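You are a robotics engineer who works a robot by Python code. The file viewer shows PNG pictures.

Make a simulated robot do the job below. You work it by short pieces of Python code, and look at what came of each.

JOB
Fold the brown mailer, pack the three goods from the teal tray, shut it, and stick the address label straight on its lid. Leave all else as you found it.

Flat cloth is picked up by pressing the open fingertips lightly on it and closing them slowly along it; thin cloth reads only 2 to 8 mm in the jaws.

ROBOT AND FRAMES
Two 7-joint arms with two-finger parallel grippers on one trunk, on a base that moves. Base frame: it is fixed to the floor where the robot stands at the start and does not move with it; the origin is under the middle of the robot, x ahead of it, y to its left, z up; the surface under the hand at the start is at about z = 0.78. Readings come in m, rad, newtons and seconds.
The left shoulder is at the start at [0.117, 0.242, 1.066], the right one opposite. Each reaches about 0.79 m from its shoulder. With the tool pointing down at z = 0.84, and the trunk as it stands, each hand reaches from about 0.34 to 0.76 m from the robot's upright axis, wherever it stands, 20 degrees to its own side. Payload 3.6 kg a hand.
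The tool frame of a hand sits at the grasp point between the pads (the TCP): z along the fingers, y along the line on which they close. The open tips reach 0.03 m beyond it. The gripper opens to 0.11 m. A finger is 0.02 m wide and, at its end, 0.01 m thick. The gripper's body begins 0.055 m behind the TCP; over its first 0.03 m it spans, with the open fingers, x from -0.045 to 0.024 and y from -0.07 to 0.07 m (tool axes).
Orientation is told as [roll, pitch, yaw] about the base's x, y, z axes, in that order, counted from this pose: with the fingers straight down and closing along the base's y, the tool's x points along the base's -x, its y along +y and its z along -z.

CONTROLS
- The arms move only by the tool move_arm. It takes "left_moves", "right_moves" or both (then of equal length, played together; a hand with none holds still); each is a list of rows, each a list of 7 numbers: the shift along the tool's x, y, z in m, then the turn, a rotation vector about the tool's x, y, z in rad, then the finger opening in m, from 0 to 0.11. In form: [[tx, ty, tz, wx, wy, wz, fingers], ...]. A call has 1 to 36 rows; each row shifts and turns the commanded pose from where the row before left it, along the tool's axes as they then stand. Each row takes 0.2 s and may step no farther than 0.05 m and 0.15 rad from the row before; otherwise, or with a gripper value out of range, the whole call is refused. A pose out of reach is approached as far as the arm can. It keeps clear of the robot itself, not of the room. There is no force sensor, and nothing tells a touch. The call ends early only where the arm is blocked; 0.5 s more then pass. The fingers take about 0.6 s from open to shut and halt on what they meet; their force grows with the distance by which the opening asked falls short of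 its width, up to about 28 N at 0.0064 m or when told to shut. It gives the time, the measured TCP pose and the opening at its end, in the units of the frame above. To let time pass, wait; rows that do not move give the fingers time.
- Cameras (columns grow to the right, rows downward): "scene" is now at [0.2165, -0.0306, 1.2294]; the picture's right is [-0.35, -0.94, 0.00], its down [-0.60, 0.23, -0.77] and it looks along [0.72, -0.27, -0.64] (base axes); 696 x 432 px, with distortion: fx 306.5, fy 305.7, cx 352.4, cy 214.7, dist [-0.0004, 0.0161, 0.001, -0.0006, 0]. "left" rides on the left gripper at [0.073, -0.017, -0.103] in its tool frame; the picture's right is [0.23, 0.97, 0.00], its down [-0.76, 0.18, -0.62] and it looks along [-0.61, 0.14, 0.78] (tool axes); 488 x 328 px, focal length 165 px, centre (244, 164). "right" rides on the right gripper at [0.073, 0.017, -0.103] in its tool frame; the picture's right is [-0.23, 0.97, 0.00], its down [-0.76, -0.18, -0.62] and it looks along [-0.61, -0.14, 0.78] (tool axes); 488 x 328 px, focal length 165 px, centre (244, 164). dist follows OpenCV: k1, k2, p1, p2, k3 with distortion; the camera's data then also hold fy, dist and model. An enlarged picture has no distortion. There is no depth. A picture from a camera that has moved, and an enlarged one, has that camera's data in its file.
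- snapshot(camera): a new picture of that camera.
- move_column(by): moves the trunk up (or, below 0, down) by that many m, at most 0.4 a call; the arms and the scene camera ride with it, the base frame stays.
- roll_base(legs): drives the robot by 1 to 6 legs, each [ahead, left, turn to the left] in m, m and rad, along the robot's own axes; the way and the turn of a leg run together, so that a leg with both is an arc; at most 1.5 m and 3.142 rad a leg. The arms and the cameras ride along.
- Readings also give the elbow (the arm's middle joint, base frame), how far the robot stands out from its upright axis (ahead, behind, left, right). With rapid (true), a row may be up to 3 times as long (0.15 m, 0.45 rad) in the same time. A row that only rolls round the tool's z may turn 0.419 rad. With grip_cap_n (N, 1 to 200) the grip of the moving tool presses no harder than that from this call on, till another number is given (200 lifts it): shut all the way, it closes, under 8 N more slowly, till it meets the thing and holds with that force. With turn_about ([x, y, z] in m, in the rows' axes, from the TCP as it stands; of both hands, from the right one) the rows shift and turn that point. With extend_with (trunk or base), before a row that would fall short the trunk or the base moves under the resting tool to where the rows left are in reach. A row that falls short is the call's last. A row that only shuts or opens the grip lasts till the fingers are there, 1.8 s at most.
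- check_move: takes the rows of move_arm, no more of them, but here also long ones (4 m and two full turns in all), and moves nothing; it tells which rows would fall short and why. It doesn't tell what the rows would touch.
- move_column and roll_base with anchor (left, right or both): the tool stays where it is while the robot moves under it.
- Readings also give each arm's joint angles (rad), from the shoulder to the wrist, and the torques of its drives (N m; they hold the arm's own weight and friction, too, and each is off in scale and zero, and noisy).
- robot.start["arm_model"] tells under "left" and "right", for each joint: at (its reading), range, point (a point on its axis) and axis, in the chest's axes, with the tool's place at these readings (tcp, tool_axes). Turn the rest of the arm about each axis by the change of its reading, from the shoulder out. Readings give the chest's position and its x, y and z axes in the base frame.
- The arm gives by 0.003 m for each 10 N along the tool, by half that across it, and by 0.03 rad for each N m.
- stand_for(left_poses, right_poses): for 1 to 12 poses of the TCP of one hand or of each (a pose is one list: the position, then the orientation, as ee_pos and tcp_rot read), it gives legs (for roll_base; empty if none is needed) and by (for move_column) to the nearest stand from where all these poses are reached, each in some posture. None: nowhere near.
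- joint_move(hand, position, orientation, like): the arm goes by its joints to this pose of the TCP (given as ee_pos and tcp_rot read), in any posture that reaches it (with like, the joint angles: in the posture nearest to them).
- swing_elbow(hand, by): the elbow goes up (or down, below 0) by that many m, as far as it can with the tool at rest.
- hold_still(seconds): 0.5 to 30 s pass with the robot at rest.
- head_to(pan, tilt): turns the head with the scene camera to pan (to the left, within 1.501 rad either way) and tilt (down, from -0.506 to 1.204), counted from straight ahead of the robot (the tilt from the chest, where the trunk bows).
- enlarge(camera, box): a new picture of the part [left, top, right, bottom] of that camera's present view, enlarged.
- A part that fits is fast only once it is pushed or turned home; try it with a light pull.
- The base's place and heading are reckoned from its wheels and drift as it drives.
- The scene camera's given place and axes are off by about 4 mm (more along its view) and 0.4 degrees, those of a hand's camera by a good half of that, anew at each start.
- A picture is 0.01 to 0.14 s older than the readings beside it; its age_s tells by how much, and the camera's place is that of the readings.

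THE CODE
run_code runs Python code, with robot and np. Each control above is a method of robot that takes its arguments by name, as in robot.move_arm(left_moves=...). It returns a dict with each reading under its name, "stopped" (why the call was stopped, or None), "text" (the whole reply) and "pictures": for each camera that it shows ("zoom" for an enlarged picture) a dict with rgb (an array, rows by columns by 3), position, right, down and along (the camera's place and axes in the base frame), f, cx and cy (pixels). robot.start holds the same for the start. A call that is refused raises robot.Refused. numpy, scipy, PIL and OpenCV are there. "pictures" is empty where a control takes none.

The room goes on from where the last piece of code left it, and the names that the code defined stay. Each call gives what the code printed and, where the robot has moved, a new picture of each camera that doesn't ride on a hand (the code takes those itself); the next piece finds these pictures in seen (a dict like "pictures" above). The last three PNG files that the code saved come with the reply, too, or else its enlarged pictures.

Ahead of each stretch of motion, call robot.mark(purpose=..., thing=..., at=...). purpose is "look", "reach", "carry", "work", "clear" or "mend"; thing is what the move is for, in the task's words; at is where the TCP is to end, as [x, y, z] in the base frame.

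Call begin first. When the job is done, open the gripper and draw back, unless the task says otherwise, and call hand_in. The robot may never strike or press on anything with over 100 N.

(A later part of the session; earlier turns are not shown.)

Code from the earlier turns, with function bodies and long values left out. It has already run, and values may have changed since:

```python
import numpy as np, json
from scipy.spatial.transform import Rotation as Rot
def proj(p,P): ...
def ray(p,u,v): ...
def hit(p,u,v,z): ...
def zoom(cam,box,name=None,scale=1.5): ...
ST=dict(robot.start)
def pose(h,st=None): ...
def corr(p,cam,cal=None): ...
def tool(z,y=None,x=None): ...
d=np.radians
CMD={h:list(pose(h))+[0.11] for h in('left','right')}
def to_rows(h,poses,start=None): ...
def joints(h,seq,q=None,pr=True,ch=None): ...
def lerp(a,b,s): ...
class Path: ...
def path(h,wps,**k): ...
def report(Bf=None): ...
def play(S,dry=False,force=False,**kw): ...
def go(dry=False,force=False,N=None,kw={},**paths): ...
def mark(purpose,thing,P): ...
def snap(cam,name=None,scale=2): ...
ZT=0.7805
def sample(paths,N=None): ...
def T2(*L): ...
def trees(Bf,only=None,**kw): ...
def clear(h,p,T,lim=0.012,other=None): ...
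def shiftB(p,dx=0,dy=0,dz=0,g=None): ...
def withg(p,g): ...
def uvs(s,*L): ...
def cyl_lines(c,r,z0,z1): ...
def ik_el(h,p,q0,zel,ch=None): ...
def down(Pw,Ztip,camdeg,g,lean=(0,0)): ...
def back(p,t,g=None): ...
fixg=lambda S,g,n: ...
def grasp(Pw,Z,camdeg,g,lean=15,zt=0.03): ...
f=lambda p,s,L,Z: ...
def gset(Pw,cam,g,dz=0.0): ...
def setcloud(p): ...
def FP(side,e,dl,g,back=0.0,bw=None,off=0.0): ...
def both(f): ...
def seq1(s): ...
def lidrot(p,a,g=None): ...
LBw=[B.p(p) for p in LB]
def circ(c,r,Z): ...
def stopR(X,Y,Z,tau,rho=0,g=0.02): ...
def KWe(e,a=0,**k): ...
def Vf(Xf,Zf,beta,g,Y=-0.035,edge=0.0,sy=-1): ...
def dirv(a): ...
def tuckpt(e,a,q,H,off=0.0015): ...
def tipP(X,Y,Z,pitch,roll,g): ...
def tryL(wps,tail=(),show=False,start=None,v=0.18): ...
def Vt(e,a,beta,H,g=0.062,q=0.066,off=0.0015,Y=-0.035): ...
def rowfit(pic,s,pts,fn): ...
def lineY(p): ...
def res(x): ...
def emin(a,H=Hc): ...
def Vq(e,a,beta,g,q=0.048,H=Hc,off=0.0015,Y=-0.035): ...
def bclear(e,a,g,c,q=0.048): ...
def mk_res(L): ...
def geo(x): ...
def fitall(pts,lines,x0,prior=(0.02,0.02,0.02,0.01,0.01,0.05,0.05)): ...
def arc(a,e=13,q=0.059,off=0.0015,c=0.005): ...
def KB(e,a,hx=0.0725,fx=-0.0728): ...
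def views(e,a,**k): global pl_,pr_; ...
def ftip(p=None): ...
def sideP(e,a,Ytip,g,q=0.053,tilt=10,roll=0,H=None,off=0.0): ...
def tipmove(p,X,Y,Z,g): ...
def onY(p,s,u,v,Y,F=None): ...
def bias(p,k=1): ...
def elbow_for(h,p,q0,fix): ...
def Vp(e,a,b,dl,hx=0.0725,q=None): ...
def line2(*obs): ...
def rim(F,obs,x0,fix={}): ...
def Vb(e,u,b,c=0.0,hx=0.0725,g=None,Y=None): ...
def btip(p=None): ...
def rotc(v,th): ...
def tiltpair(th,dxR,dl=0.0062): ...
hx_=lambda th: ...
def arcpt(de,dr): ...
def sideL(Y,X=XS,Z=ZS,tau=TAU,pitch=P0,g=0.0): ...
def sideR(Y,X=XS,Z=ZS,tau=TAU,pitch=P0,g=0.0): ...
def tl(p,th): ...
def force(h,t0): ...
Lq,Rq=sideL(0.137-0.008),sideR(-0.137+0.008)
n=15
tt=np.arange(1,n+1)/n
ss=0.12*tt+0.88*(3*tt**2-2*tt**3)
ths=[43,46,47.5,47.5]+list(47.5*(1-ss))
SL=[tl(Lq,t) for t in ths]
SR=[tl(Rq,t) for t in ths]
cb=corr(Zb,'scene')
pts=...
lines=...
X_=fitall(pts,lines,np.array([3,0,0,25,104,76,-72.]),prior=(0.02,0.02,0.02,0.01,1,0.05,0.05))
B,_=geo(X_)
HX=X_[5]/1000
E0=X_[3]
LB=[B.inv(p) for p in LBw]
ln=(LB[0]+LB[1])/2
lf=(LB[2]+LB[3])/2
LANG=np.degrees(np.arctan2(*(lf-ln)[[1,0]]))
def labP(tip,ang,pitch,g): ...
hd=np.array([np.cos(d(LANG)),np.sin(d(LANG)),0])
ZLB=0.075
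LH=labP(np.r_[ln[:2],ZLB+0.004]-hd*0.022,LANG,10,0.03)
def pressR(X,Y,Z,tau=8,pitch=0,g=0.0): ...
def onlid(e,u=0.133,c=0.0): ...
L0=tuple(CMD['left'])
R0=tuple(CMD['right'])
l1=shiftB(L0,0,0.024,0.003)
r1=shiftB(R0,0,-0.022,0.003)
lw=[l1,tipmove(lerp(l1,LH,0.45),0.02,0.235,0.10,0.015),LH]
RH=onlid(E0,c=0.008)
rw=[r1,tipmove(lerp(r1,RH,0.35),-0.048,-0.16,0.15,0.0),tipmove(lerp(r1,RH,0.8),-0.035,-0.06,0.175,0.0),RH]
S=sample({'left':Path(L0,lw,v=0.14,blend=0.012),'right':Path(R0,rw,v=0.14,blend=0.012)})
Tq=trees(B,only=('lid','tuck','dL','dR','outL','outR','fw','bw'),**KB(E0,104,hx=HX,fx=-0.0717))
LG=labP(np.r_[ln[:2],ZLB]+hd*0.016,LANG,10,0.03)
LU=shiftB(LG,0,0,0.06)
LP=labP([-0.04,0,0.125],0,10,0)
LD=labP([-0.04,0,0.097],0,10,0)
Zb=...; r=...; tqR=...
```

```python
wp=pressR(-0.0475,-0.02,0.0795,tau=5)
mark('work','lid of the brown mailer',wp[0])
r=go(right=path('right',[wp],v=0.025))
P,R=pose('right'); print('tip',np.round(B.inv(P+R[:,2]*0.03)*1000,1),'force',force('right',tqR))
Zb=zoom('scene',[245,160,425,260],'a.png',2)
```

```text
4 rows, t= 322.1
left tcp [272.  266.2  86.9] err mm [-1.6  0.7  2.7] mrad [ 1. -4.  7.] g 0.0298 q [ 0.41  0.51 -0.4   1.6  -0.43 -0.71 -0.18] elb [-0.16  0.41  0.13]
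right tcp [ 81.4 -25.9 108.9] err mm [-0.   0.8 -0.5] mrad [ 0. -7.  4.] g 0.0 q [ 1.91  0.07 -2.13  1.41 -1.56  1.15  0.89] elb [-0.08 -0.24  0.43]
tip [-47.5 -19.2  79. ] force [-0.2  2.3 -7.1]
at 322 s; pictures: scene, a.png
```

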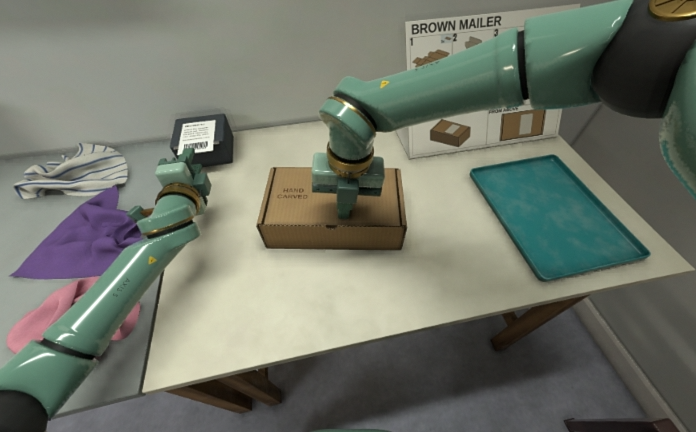

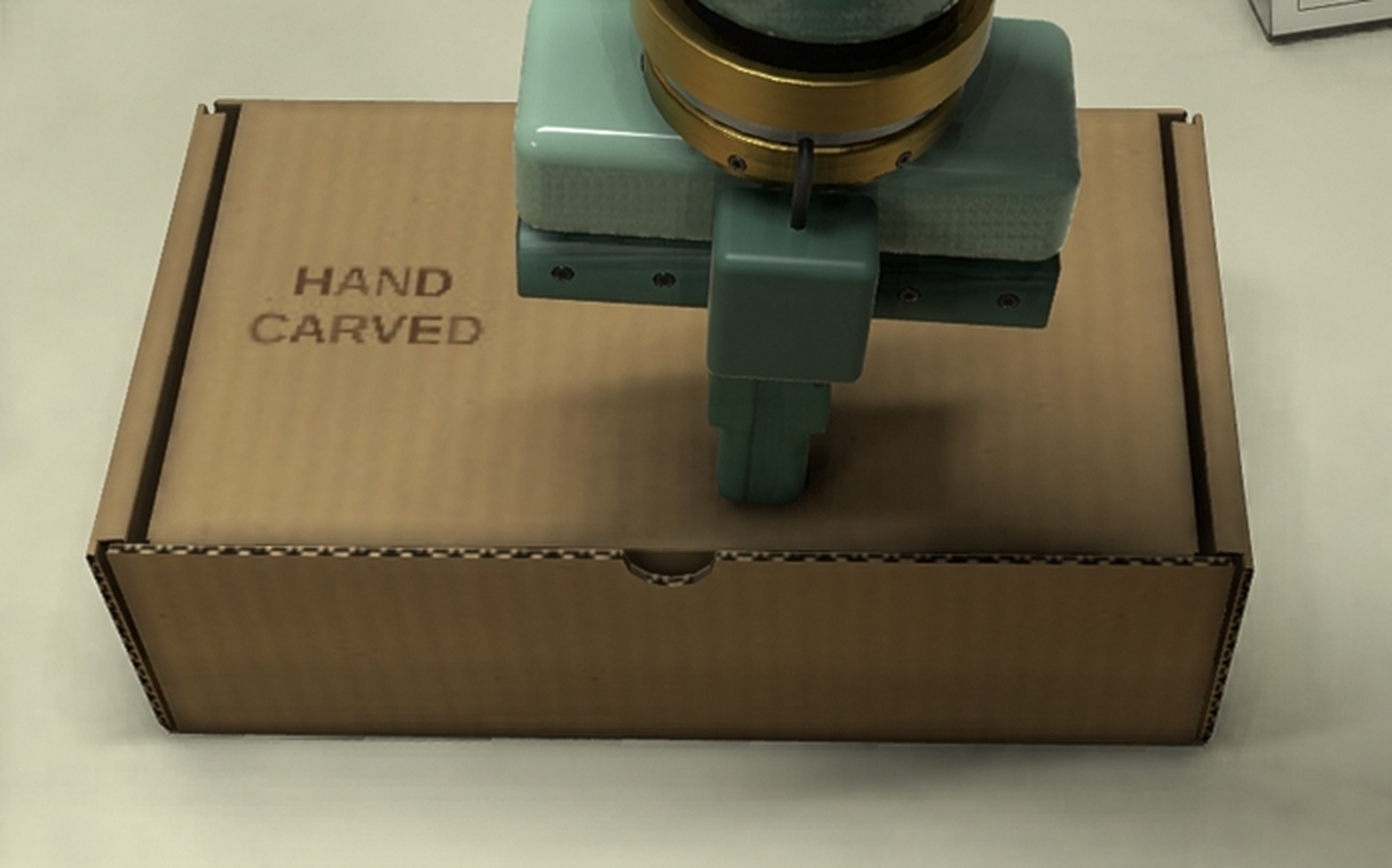

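```python
ZlL=zoom('left',[180,55,310,175],'zl.png',2)
ZlS=zoom('scene',[150,105,250,185],'zs.png',2)
for nm,pc in(('raw',ZlL),('corr',corr(ZlL,'left'))):
    print(nm,[np.round((proj(pc,p)+0.5)*2).tolist() for p in LBw])
    P,R=pose('left'); gw=ST['left_gripper_width']
    print('  pads',[np.round((proj(pc,P+R@np.array([x,sy*gw/2,0.03]))+0.5)*2).tolist() for sy in(-1,1) for x in(0.01,-0.01)])
pc=corr(ZlS,'scene'); print('scene',[np.round((proj(pc,p)+0.5)*2).tolist() for p in LBw],[np.round((proj(pc,P+R@np.array([x,gw/2+0.01,0.027]))+0.5)*2).tolist() for x in(0.01,-0.01)])
```

```text
raw [[520.0, 189.0], [434.0, 554.0], [512.0, 361.0], [582.0, 100.0]]
  pads [[406.0, 385.0], [386.0, 489.0], [584.0, 423.0], [551.0, 522.0]]
corr [[543.0, 168.0], [451.0, 537.0], [525.0, 351.0], [598.0, 89.0]]
  pads [[429.0, 363.0], [407.0, 468.0], [606.0, 402.0], [571.0, 502.0]]
scene [[454.0, 542.0], [835.0, 492.0], [863.0, 164.0], [519.0, 204.0]] [[511.0, 478.0], [618.0, 464.0]]
at 322 s; pictures: zl.png, zs.png
```

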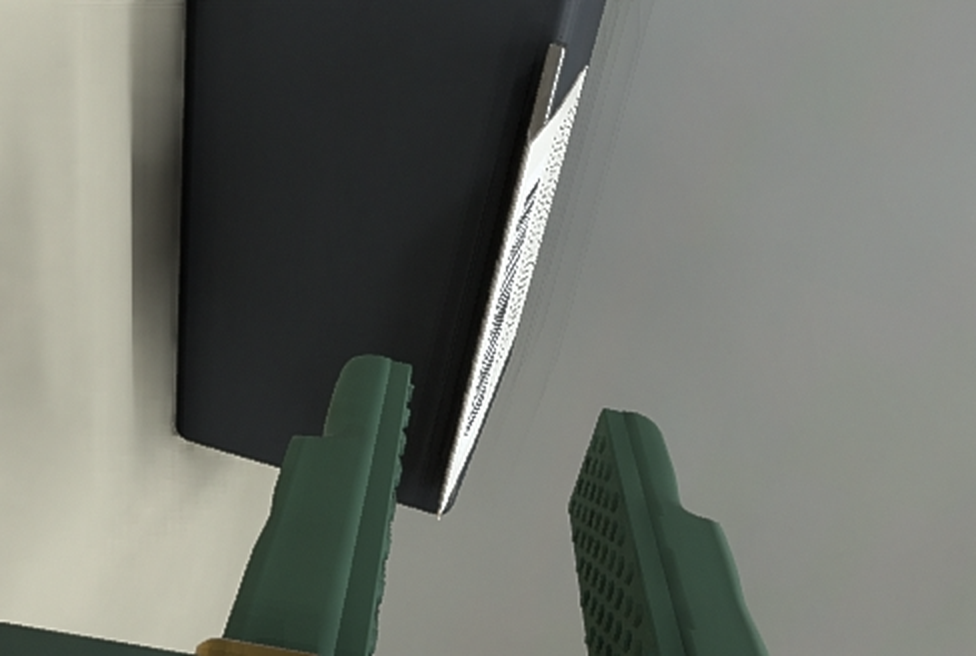

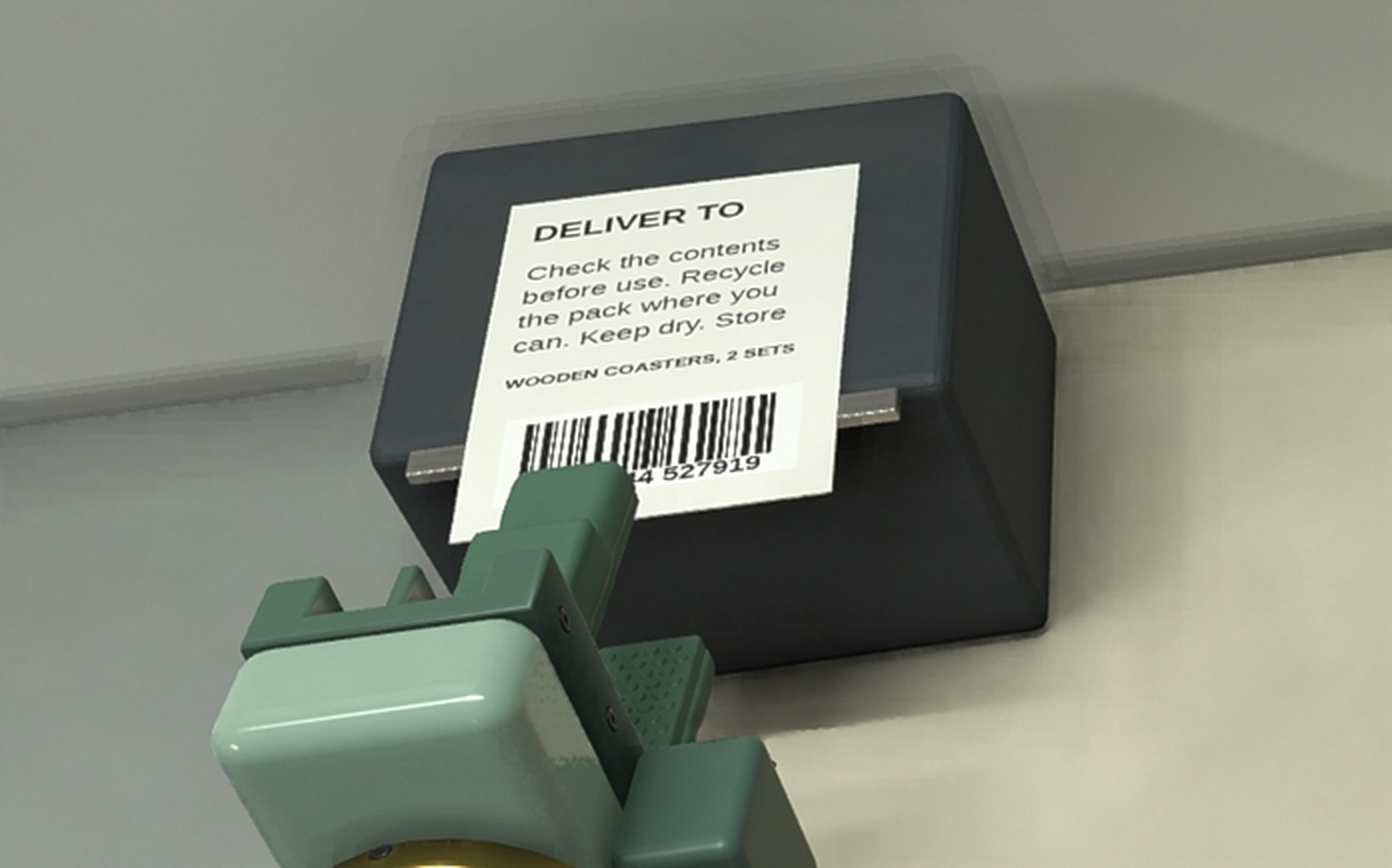

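```python
cl=corr(ZlL,'left'); cs=corr(ZlS,'scene')
N_=[T2((cl,2,*a),(cs,2,*b)) for a,b in [((531,140),(449,544)),((439,518),(832,492)),((587,66),(512,206))]]
print('bar left end'); bl=T2((cl,2,563,46),(cs,2,407,471))
for Z in (0.073,0.075):
    Q_=np.array([B.inv(hit(cs,u,v,ZT+Z)) for u,v in uvs(2,(449,544),(832,492),(859,164),(512,206),(407,471),(900,407))])
    print(Z,np.round(Q_[:,:2]*1000,1).tolist(),[round(np.linalg.norm(Q_[i]-Q_[(i+1)%4])*1000,1) for i in range(4)],np.round([np.degrees(np.arctan2(*(Q_[j]-Q_[i])[[1,0]])) for i,j in((0,3),(1,2),(1,0),(2,3))],2))
P,R=pose('left'); print('tip now',np.round(B.inv(P+R[:,2]*0.03)*1000,1))
```

```text
[122.4 355.6  72.2] [[-0.2, 0.2], [-0.2, -0.1]]
[138.3 280.3  72.6] [[0.7, -0.3], [0.6, 0.6]]
[233.8 379.8  73. ] [[0.2, -0.2], [0.3, 0.1]]
bar left end
[145.3 372.6  71.8] [[0.1, -0.1], [0.1, 0.0]]
0.073 [[121.4, 354.8], [138.1, 280.4], [250.3, 305.8], [233.9, 380.0], [143.9, 371.5], [165.4, 273.5]] [np.float64(76.2), np.float64(115.0), np.float64(76.0), np.float64(115.3)] [ 12.64  12.75 102.66 102.42]
0.075 [[119.2, 353.1], [135.9, 279.0], [247.5, 304.3], [231.2, 378.2], [141.6, 369.8], [163.0, 272.1]] [np.float64(75.9), np.float64(114.5), np.float64(75.7), np.float64(114.8)] [ 12.64  12.75 102.66 102.42]
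tip now [103.9 310.9  81.8]
at 322 s; pictures: none, as the robot has not moved
```

```python
LANG=12.6; hd=np.array([np.cos(d(LANG)),np.sin(d(LANG)),0]); ln=np.array([0.1302,0.3179,0.0725])
LG=labP(ln+hd*0.017+np.array([0,0,-0.0008]),LANG,9,0.018)
RW=pressR(0.04,-0.075,0.135,tau=15)
rw=[pressR(-0.046,-0.021,0.10,tau=5),RW]
mark('reach','address label',LG[0])
r=go(left=path('left',[labP(ln-hd*0.008+np.array([0,0,0.0]),LANG,9,0.024),LG],v=0.05,blend=0.005),right=path('right',rw,v=0.1,blend=0.015))
P,R=pose('left'); print('tip',np.round(B.inv(P+R[:,2]*0.03)*1000,1))
ZlL=zoom('left',[180,55,310,175],'zl.png',2)
Zb=zoom('scene',[160,105,425,260],'a.png',2)
```

```text
8 rows, t= 324.2
left tcp [315.7 268.3  79. ] err mm [-0.4  1.1  2.6] mrad [ 2. -6.  2.] g 0.0188 q [ 0.53  0.45 -0.4   1.37 -0.56 -0.58 -0.14] elb [-0.14  0.39  0.13]
right tcp [ 154.9 -103.5  163. ] err mm [ 1.1  0.9 -1. ] mrad [-1.  0.  1.] g 0.0 q [ 1.89  0.23 -2.03  1.16 -1.4   1.26  0.42] elb [-0.1  -0.29  0.43]
tip [146.2 322.7  74.5]
at 324 s; pictures: scene, zl.png, a.png
```

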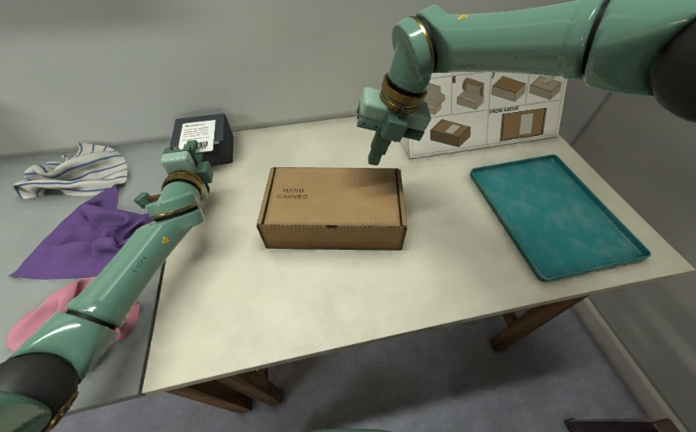

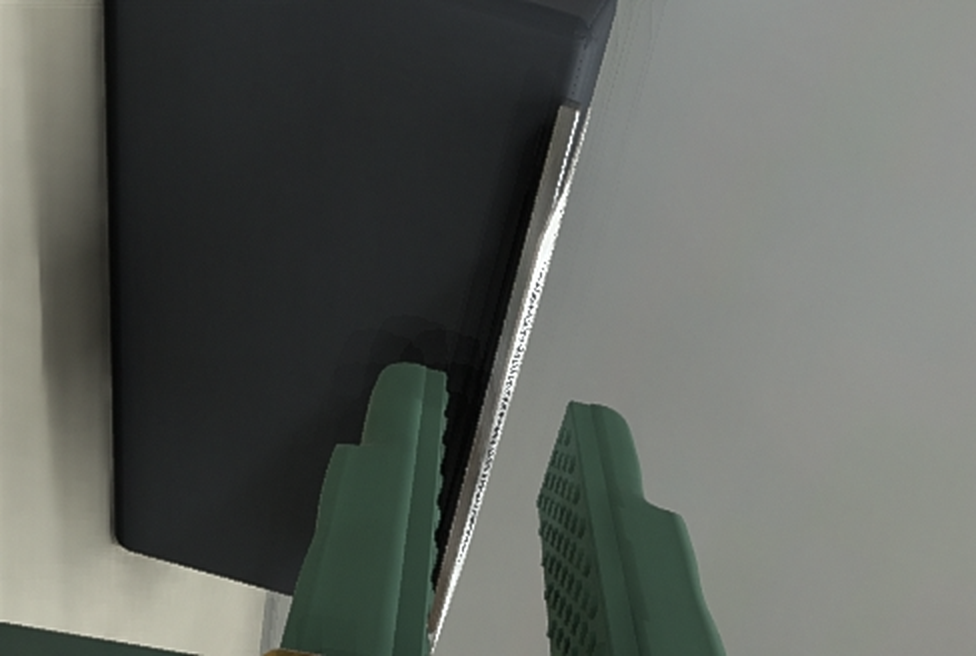

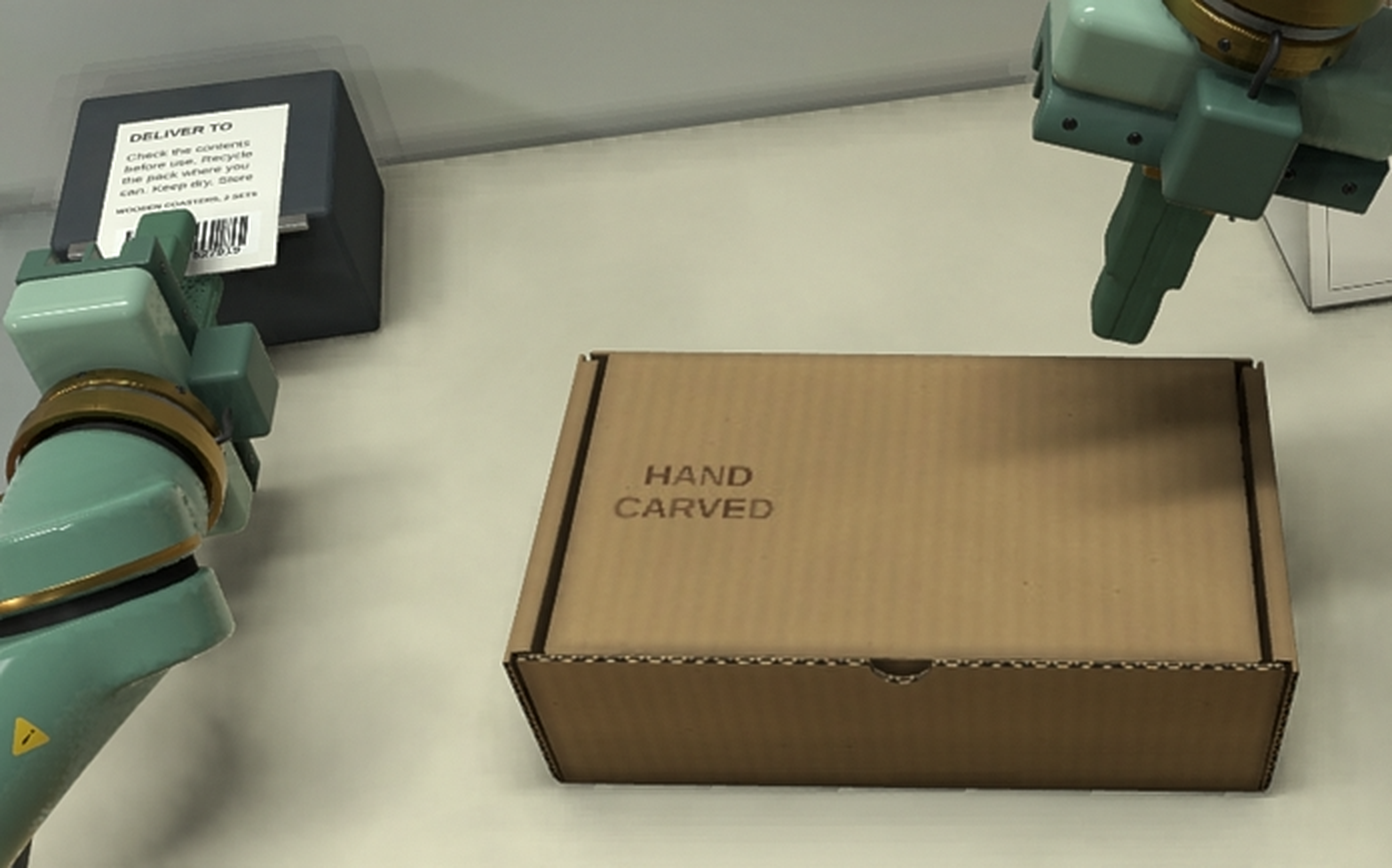

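```python
mark('reach','address label',LG[0])
tqL=np.array(ST['left_joint torques'])
G0=withg(LG,0.0)
U1=shiftB(G0,*(hd*0.0005+np.array([0,0,0.008]))); U2=shiftB(G0,*(hd*0.003+np.array([0,0,0.025])))
r=play({'left':[G0]})
ZlL=zoom('left',[180,55,310,175],'z0.png',2)
mark('work','address label',U2[0])
r=go(left=path('left',[U1,U2],v=0.03,blend=0.003)); report(B); print('force',force('left',tqL))
ZlL=zoom('left',[170,40,330,190],'zl.png',2)
ZlS=zoom('scene',[150,100,250,180],'zs.png',2)
```

```text
1 rows, t= 324.8
left tcp [315.9 268.5  80.7] err mm [-0.3  1.3  4.3] mrad [  2. -18.   1.] g 0.0002 q [ 0.53  0.45 -0.4   1.37 -0.58 -0.57 -0.13] elb [-0.13  0.39  0.13]
right tcp [ 154.9 -103.8  162.8] err mm [ 1.1  0.6 -1.2] mrad [-3. -0. -1.] g 0.0 q [ 1.89  0.23 -2.03  1.16 -1.4   1.26  0.42] elb [-0.1  -0.29  0.43]
6 rows, t= 326.2
left tcp [317.  266.6 104. ] err mm [-2.1 -0.6  2.6] mrad [ 1. -5.  2.] g 0.0002 q [ 0.56  0.49 -0.42  1.44 -0.43 -0.65 -0.21] elb [-0.13  0.4   0.14]
right tcp [ 154.8 -103.5  163. ] err mm [ 1.   0.9 -1. ] mrad [-3. -0. -1.] g 0.0 q [ 1.89  0.23 -2.03  1.16 -1.4   1.26  0.42] elb [-0.1  -0.29  0.43]
left tcp [118.9 314.8 104. ] err mm [-1.9 -1.   2.6] mrad [ 2. -5.  2.] g 0.0002 q [ 0.56  0.49 -0.42  1.44 -0.43 -0.65 -0.21] elb [-0.35  0.34  0.14]
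right tcp [ 40.8 -81.7 163. ] err mm [ 0.8  1.1 -1. ] mrad [-3. -1. -1.] g 0.0 q [ 1.89  0.23 -2.03  1.16 -1.4   1.26  0.42] elb [-0.17 -0.32  0.43]
force [ 4.5  1.1 -0.4]
at 326 s; pictures: scene, z0.png, zl.png, zs.png
```

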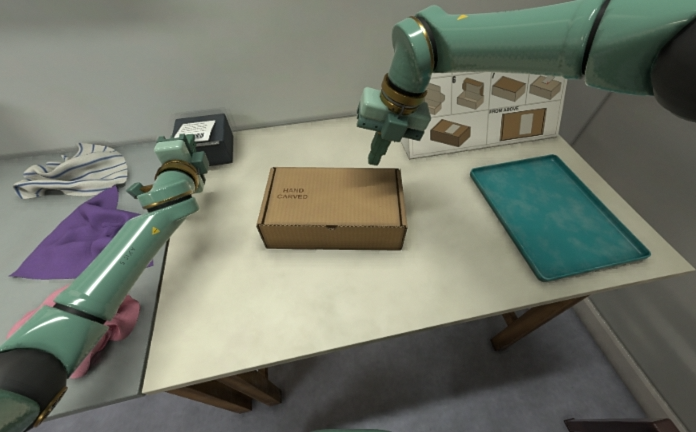

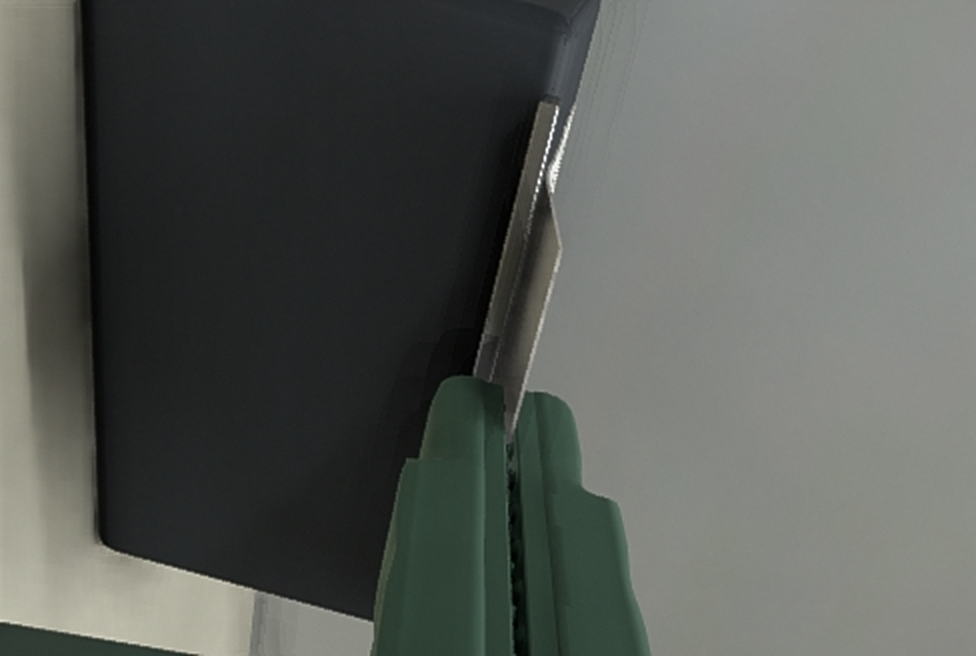

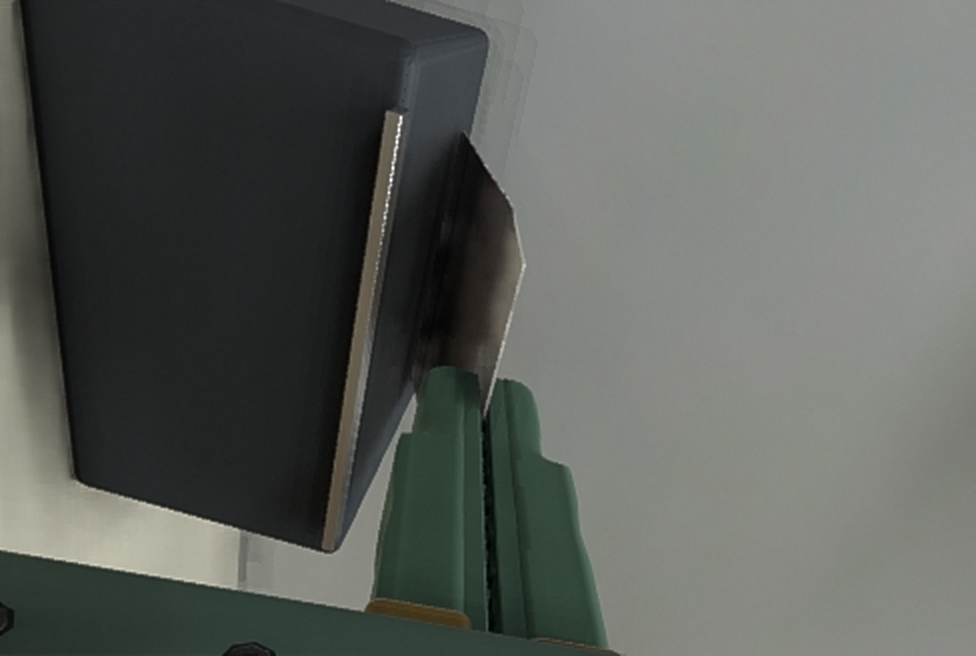

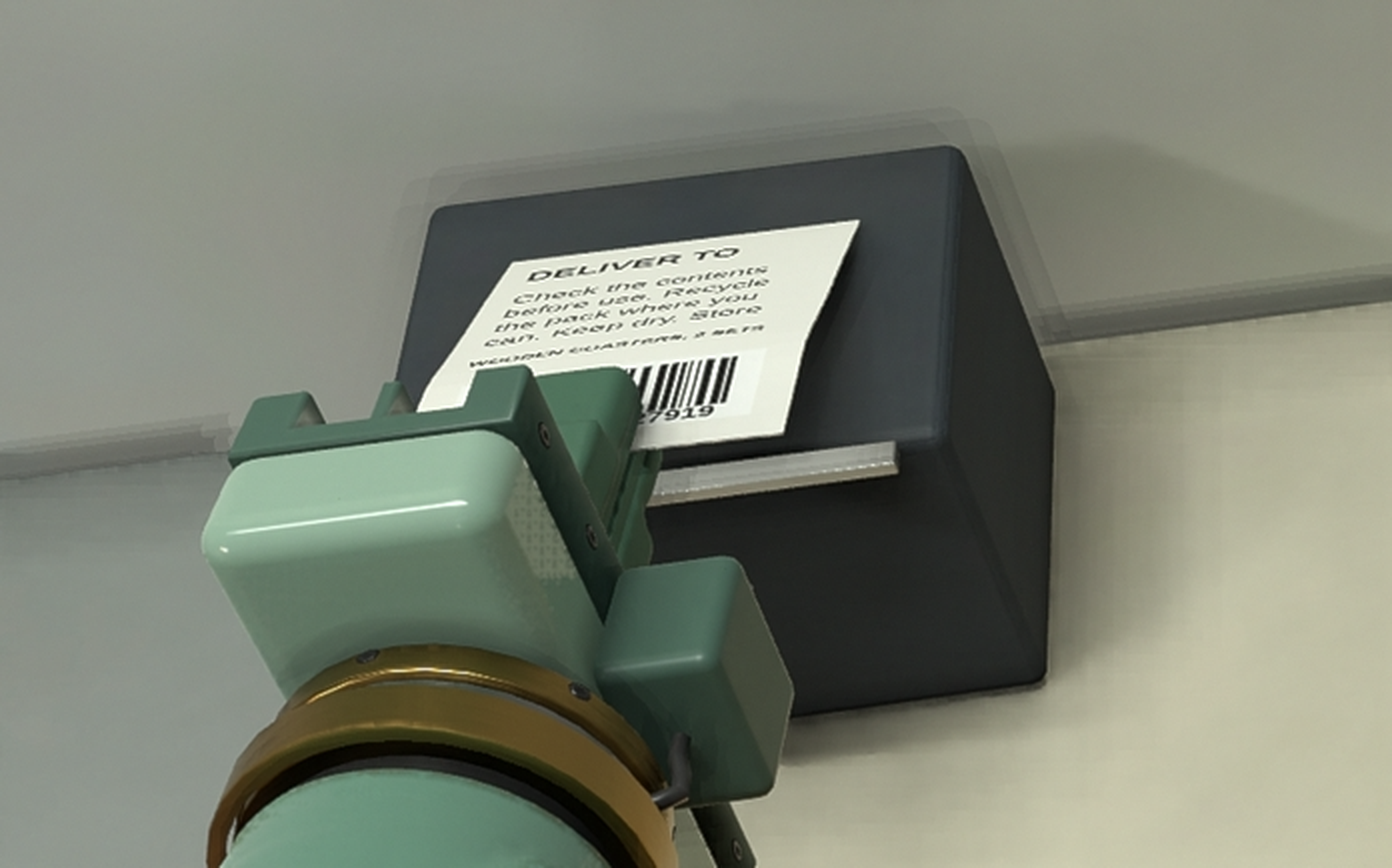

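```python
U3=shiftB(G0,*(hd*0.006+np.array([0,0,0.048]))); U4=shiftB(G0,*(hd*0.0+np.array([0,-0.004,0.080])))
mark('carry','address label',U4[0])
r=go(left=path('left',[U3,U4],v=0.06,blend=0.01)); report(B); print('force',force('left',tqL))
ZlL=zoom('left',[140,40,330,190],'zl.png',2)
ZlS=zoom('scene',[140,80,250,175],'zs.png',2)
pr_=snap('right','r.png',2)
```

```text
6 rows, t= 327.8
left tcp [313.2 265.4 158.3] err mm [-2.1  2.1  1.9] mrad [ 2. -5.  2.] g 0.0002 q [ 0.59  0.55 -0.44  1.6  -0.19 -0.81 -0.31] elb [-0.12  0.41  0.15]
right tcp [ 154.9 -103.5  162.9] err mm [ 1.1  0.9 -1.1] mrad [-3.  1. -1.] g 0.0 q [ 1.89  0.23 -2.03  1.16 -1.4   1.26  0.42] elb [-0.1  -0.29  0.43]
left tcp [115.4 312.8 158.3] err mm [-2.5  1.6  1.9] mrad [ 3. -5.  2.] g 0.0002 q [ 0.59  0.55 -0.44  1.6  -0.19 -0.81 -0.31] elb [-0.34  0.36  0.15]
right tcp [ 40.9 -81.7 162.9] err mm [ 0.9  1.1 -1.1] mrad [-3.  0. -1.] g 0.0 q [ 1.89  0.23 -2.03  1.16 -1.4   1.26  0.42] elb [-0.17 -0.32  0.43]
force [ 2.4  1.7 -0.3]
at 328 s; pictures: scene, zl.png, zs.png, r.png
```

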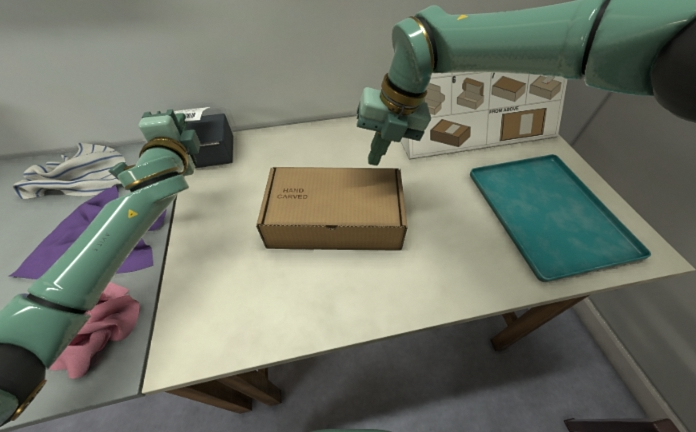

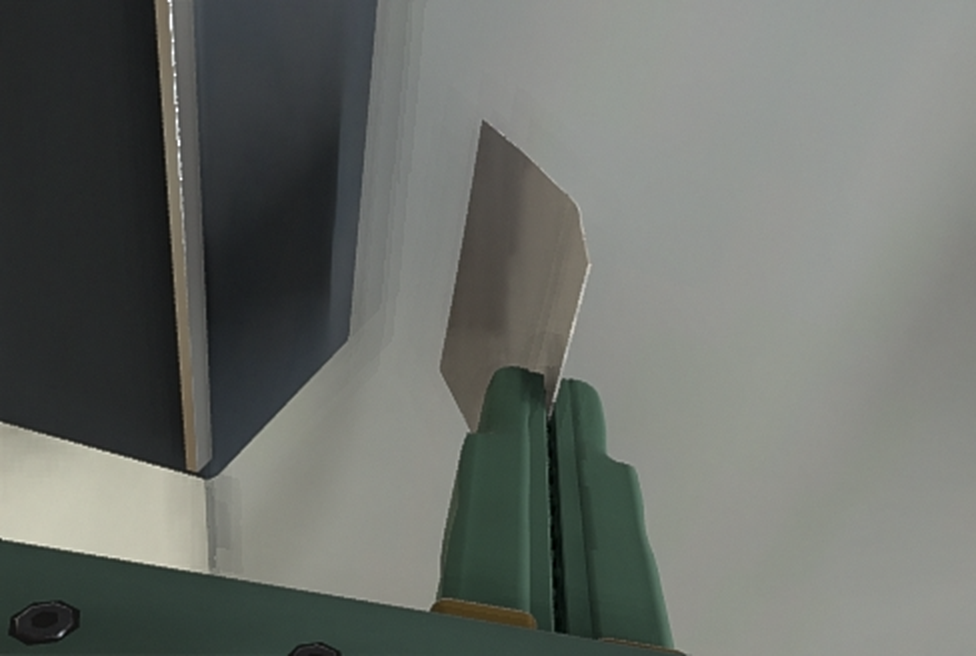

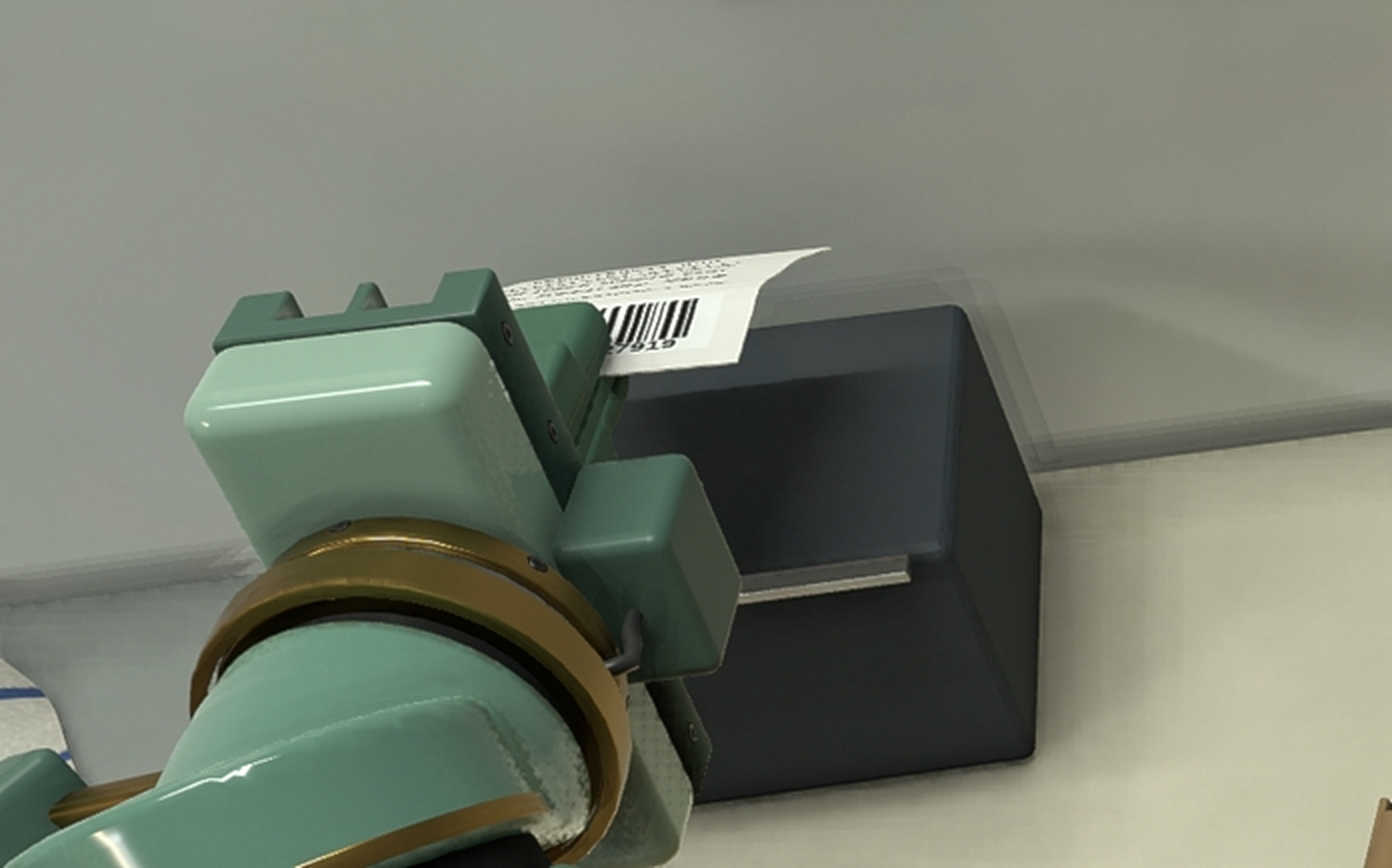

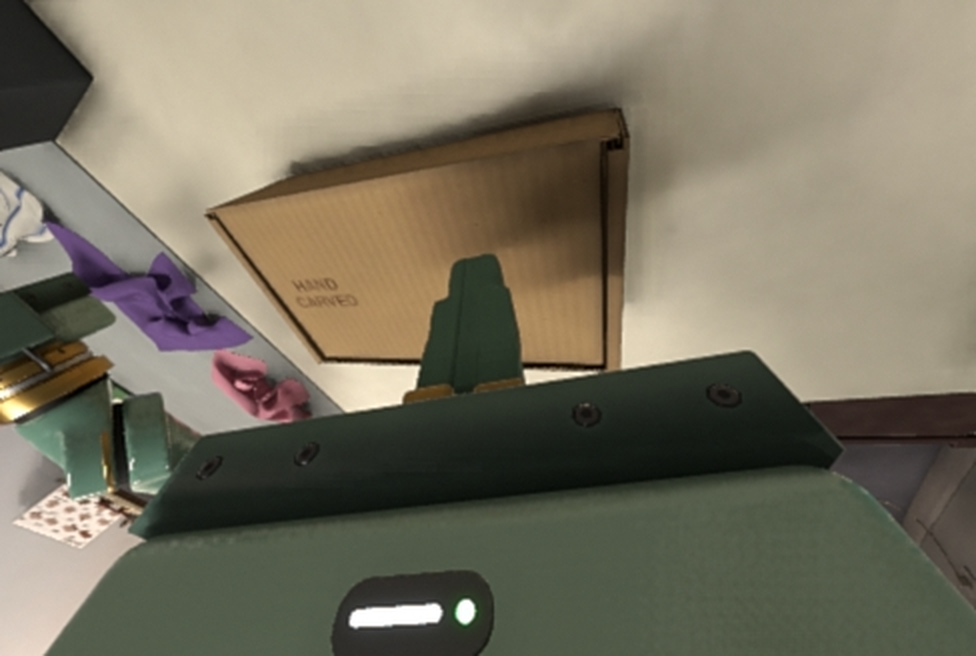

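```python
cl=corr(ZlL,'left'); cs=corr(ZlS,'scene'); P,R=pose('left')
class TF:
    R=R; o=P
    @staticmethod
    def inv(p): return TF.R.T@(np.array(p)-TF.o)
def onx(p,s,u,v,x):
    o,dr=ray(p,(u+.5)/s-.5,(v+.5)/s-.5); o=TF.inv(o); dr=TF.R.T@dr; return np.round((o+dr*(x-o[0])/dr[0])*1000,1)
fr=B.p(T2((cl,2,441,369),(cs,2,830,248))); print('far right in tool',np.round(TF.inv(fr)*1000,1))
print('left edge',[onx(cl,2,u,v,0.037).tolist() for u,v in((591,264),(580,210),(572,196),(530,158),(483,120))])
print('right far',onx(cl,2,441,369,-0.039),'right near (scene)',onx(cs,2,739,362,-0.039),onx(cs,2,760,290,-0.039),onx(cs,2,830,248,-0.039))
Zb=zoom('scene',[245,160,425,260],'a.png',2)
```

```text
[239.4 299.1 116. ] [[0.7, -0.3], [0.7, 0.9]]
far right in tool [-40.8 -23.9 123. ]
left edge [[37.0, -1.8, 8.2], [37.0, -1.8, 40.2], [37.0, -2.9, 49.8], [37.0, -11.6, 76.1], [37.0, -24.1, 108.6]]
right far [-39.  -24.3 118.8] right near (scene) [-39.   -3.2  19. ] [-39.   -3.1  55.5] [-39.  -26.  129.2]
at 328 s; pictures: a.png
```

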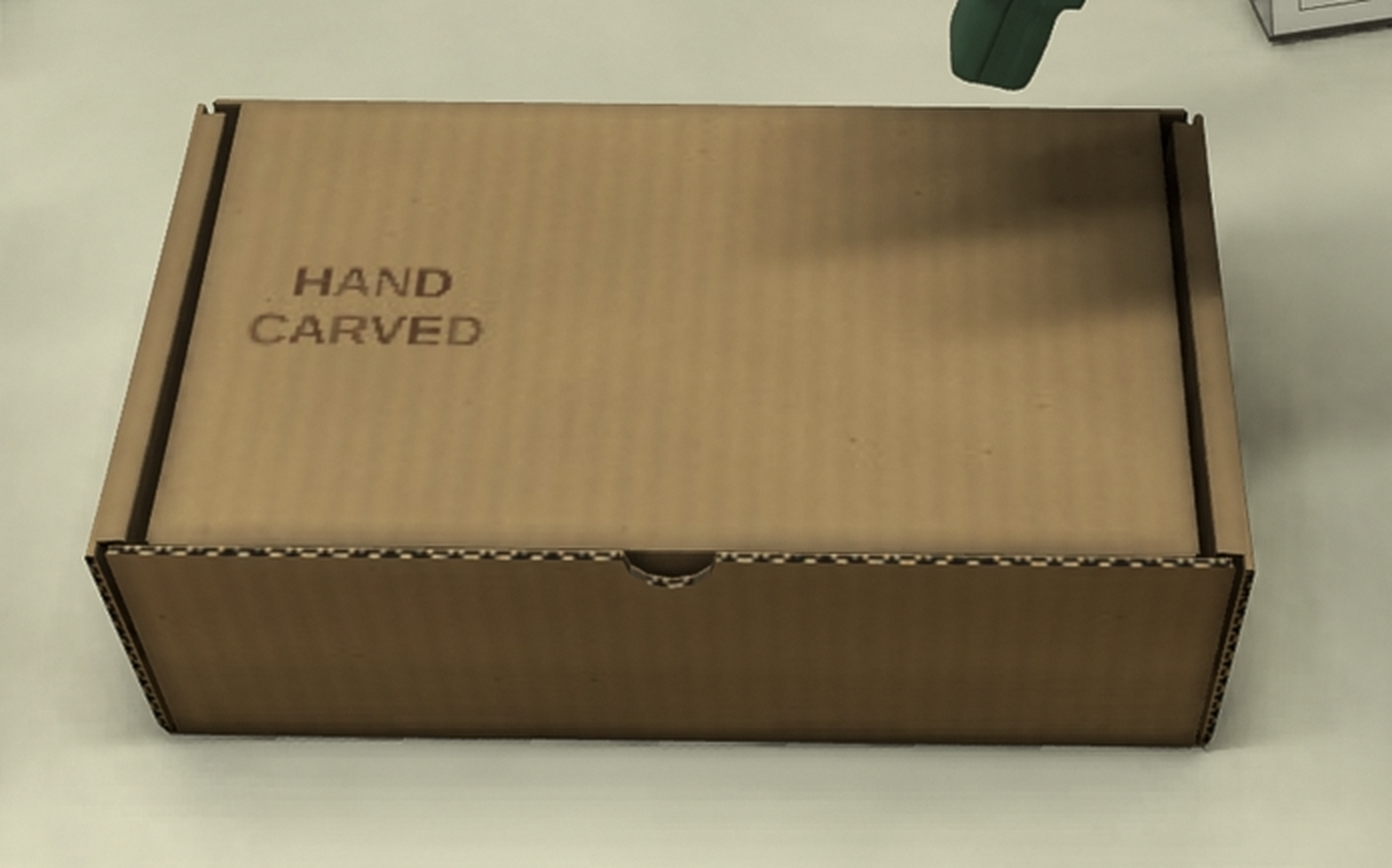

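```python
import inspect, time
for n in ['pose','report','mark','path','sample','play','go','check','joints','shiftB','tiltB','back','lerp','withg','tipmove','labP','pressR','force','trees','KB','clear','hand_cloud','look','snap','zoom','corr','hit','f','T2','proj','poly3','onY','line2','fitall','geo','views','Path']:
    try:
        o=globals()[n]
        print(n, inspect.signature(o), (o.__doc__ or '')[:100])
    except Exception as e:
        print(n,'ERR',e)
print(B)
print(X_ if 'X_' in globals() else None)
report(B)
```

```text
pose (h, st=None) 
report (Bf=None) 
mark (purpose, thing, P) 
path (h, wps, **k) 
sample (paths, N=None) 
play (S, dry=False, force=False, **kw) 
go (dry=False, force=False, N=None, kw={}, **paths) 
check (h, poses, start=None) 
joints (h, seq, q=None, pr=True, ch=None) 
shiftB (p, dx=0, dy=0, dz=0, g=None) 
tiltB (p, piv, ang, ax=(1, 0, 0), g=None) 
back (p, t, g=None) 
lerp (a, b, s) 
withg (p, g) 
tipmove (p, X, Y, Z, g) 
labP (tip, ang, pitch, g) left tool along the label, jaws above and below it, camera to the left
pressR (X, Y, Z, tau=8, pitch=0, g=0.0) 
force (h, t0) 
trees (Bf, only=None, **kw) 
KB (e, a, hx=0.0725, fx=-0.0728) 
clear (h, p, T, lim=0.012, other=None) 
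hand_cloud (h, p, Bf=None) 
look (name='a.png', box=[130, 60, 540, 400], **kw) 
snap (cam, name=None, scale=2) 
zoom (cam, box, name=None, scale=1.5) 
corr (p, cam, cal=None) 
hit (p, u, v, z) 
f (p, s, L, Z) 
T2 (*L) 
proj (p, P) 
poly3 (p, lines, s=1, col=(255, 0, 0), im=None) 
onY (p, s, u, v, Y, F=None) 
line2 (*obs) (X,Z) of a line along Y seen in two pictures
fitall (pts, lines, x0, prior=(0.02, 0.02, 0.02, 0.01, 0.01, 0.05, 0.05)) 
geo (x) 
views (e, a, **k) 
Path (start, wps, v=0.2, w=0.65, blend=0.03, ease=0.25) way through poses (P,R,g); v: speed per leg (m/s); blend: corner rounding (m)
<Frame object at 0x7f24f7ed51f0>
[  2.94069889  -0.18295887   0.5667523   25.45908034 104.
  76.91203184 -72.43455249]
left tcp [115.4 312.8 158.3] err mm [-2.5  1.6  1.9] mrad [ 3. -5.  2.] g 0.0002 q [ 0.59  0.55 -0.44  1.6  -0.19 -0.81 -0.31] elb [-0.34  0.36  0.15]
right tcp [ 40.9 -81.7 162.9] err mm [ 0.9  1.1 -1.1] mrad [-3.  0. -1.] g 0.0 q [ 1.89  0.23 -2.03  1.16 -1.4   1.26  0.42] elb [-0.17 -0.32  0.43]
at 328 s; pictures: none, as the robot has not moved
```

```python
print(B.__dict__)
Zc=zoom('scene',[245,160,425,260],'a.png',2)
Rc=snap('right','b.png',2)
S0=snap('scene','c.png',2)
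print(Zc['rgb'].shape, Rc['rgb'].shape)
import dis
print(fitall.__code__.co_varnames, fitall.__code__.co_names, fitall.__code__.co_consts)
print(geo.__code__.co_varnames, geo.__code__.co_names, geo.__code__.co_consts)
print(geo(X_))
```

```text
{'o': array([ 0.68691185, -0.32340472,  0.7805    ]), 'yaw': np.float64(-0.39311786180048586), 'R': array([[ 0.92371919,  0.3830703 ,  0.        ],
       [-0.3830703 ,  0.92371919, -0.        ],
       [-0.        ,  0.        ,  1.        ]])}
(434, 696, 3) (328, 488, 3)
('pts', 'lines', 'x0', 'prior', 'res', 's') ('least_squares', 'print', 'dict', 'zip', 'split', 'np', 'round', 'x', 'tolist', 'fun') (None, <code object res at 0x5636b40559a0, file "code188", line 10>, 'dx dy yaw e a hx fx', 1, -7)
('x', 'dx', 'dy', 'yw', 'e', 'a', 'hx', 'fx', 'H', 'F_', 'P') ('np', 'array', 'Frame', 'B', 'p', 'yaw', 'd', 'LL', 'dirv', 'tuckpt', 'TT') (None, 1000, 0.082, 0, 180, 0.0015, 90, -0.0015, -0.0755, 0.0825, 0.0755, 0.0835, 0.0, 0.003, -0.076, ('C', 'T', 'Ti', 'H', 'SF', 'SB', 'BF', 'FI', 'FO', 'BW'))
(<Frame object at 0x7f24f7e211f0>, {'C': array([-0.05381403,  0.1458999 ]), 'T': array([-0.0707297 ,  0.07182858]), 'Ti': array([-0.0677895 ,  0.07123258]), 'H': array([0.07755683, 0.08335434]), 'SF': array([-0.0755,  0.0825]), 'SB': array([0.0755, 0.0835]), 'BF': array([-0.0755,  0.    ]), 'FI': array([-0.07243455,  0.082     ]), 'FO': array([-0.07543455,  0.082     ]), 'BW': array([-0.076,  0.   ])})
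at 328 s; pictures: a.png, b.png, c.png
```

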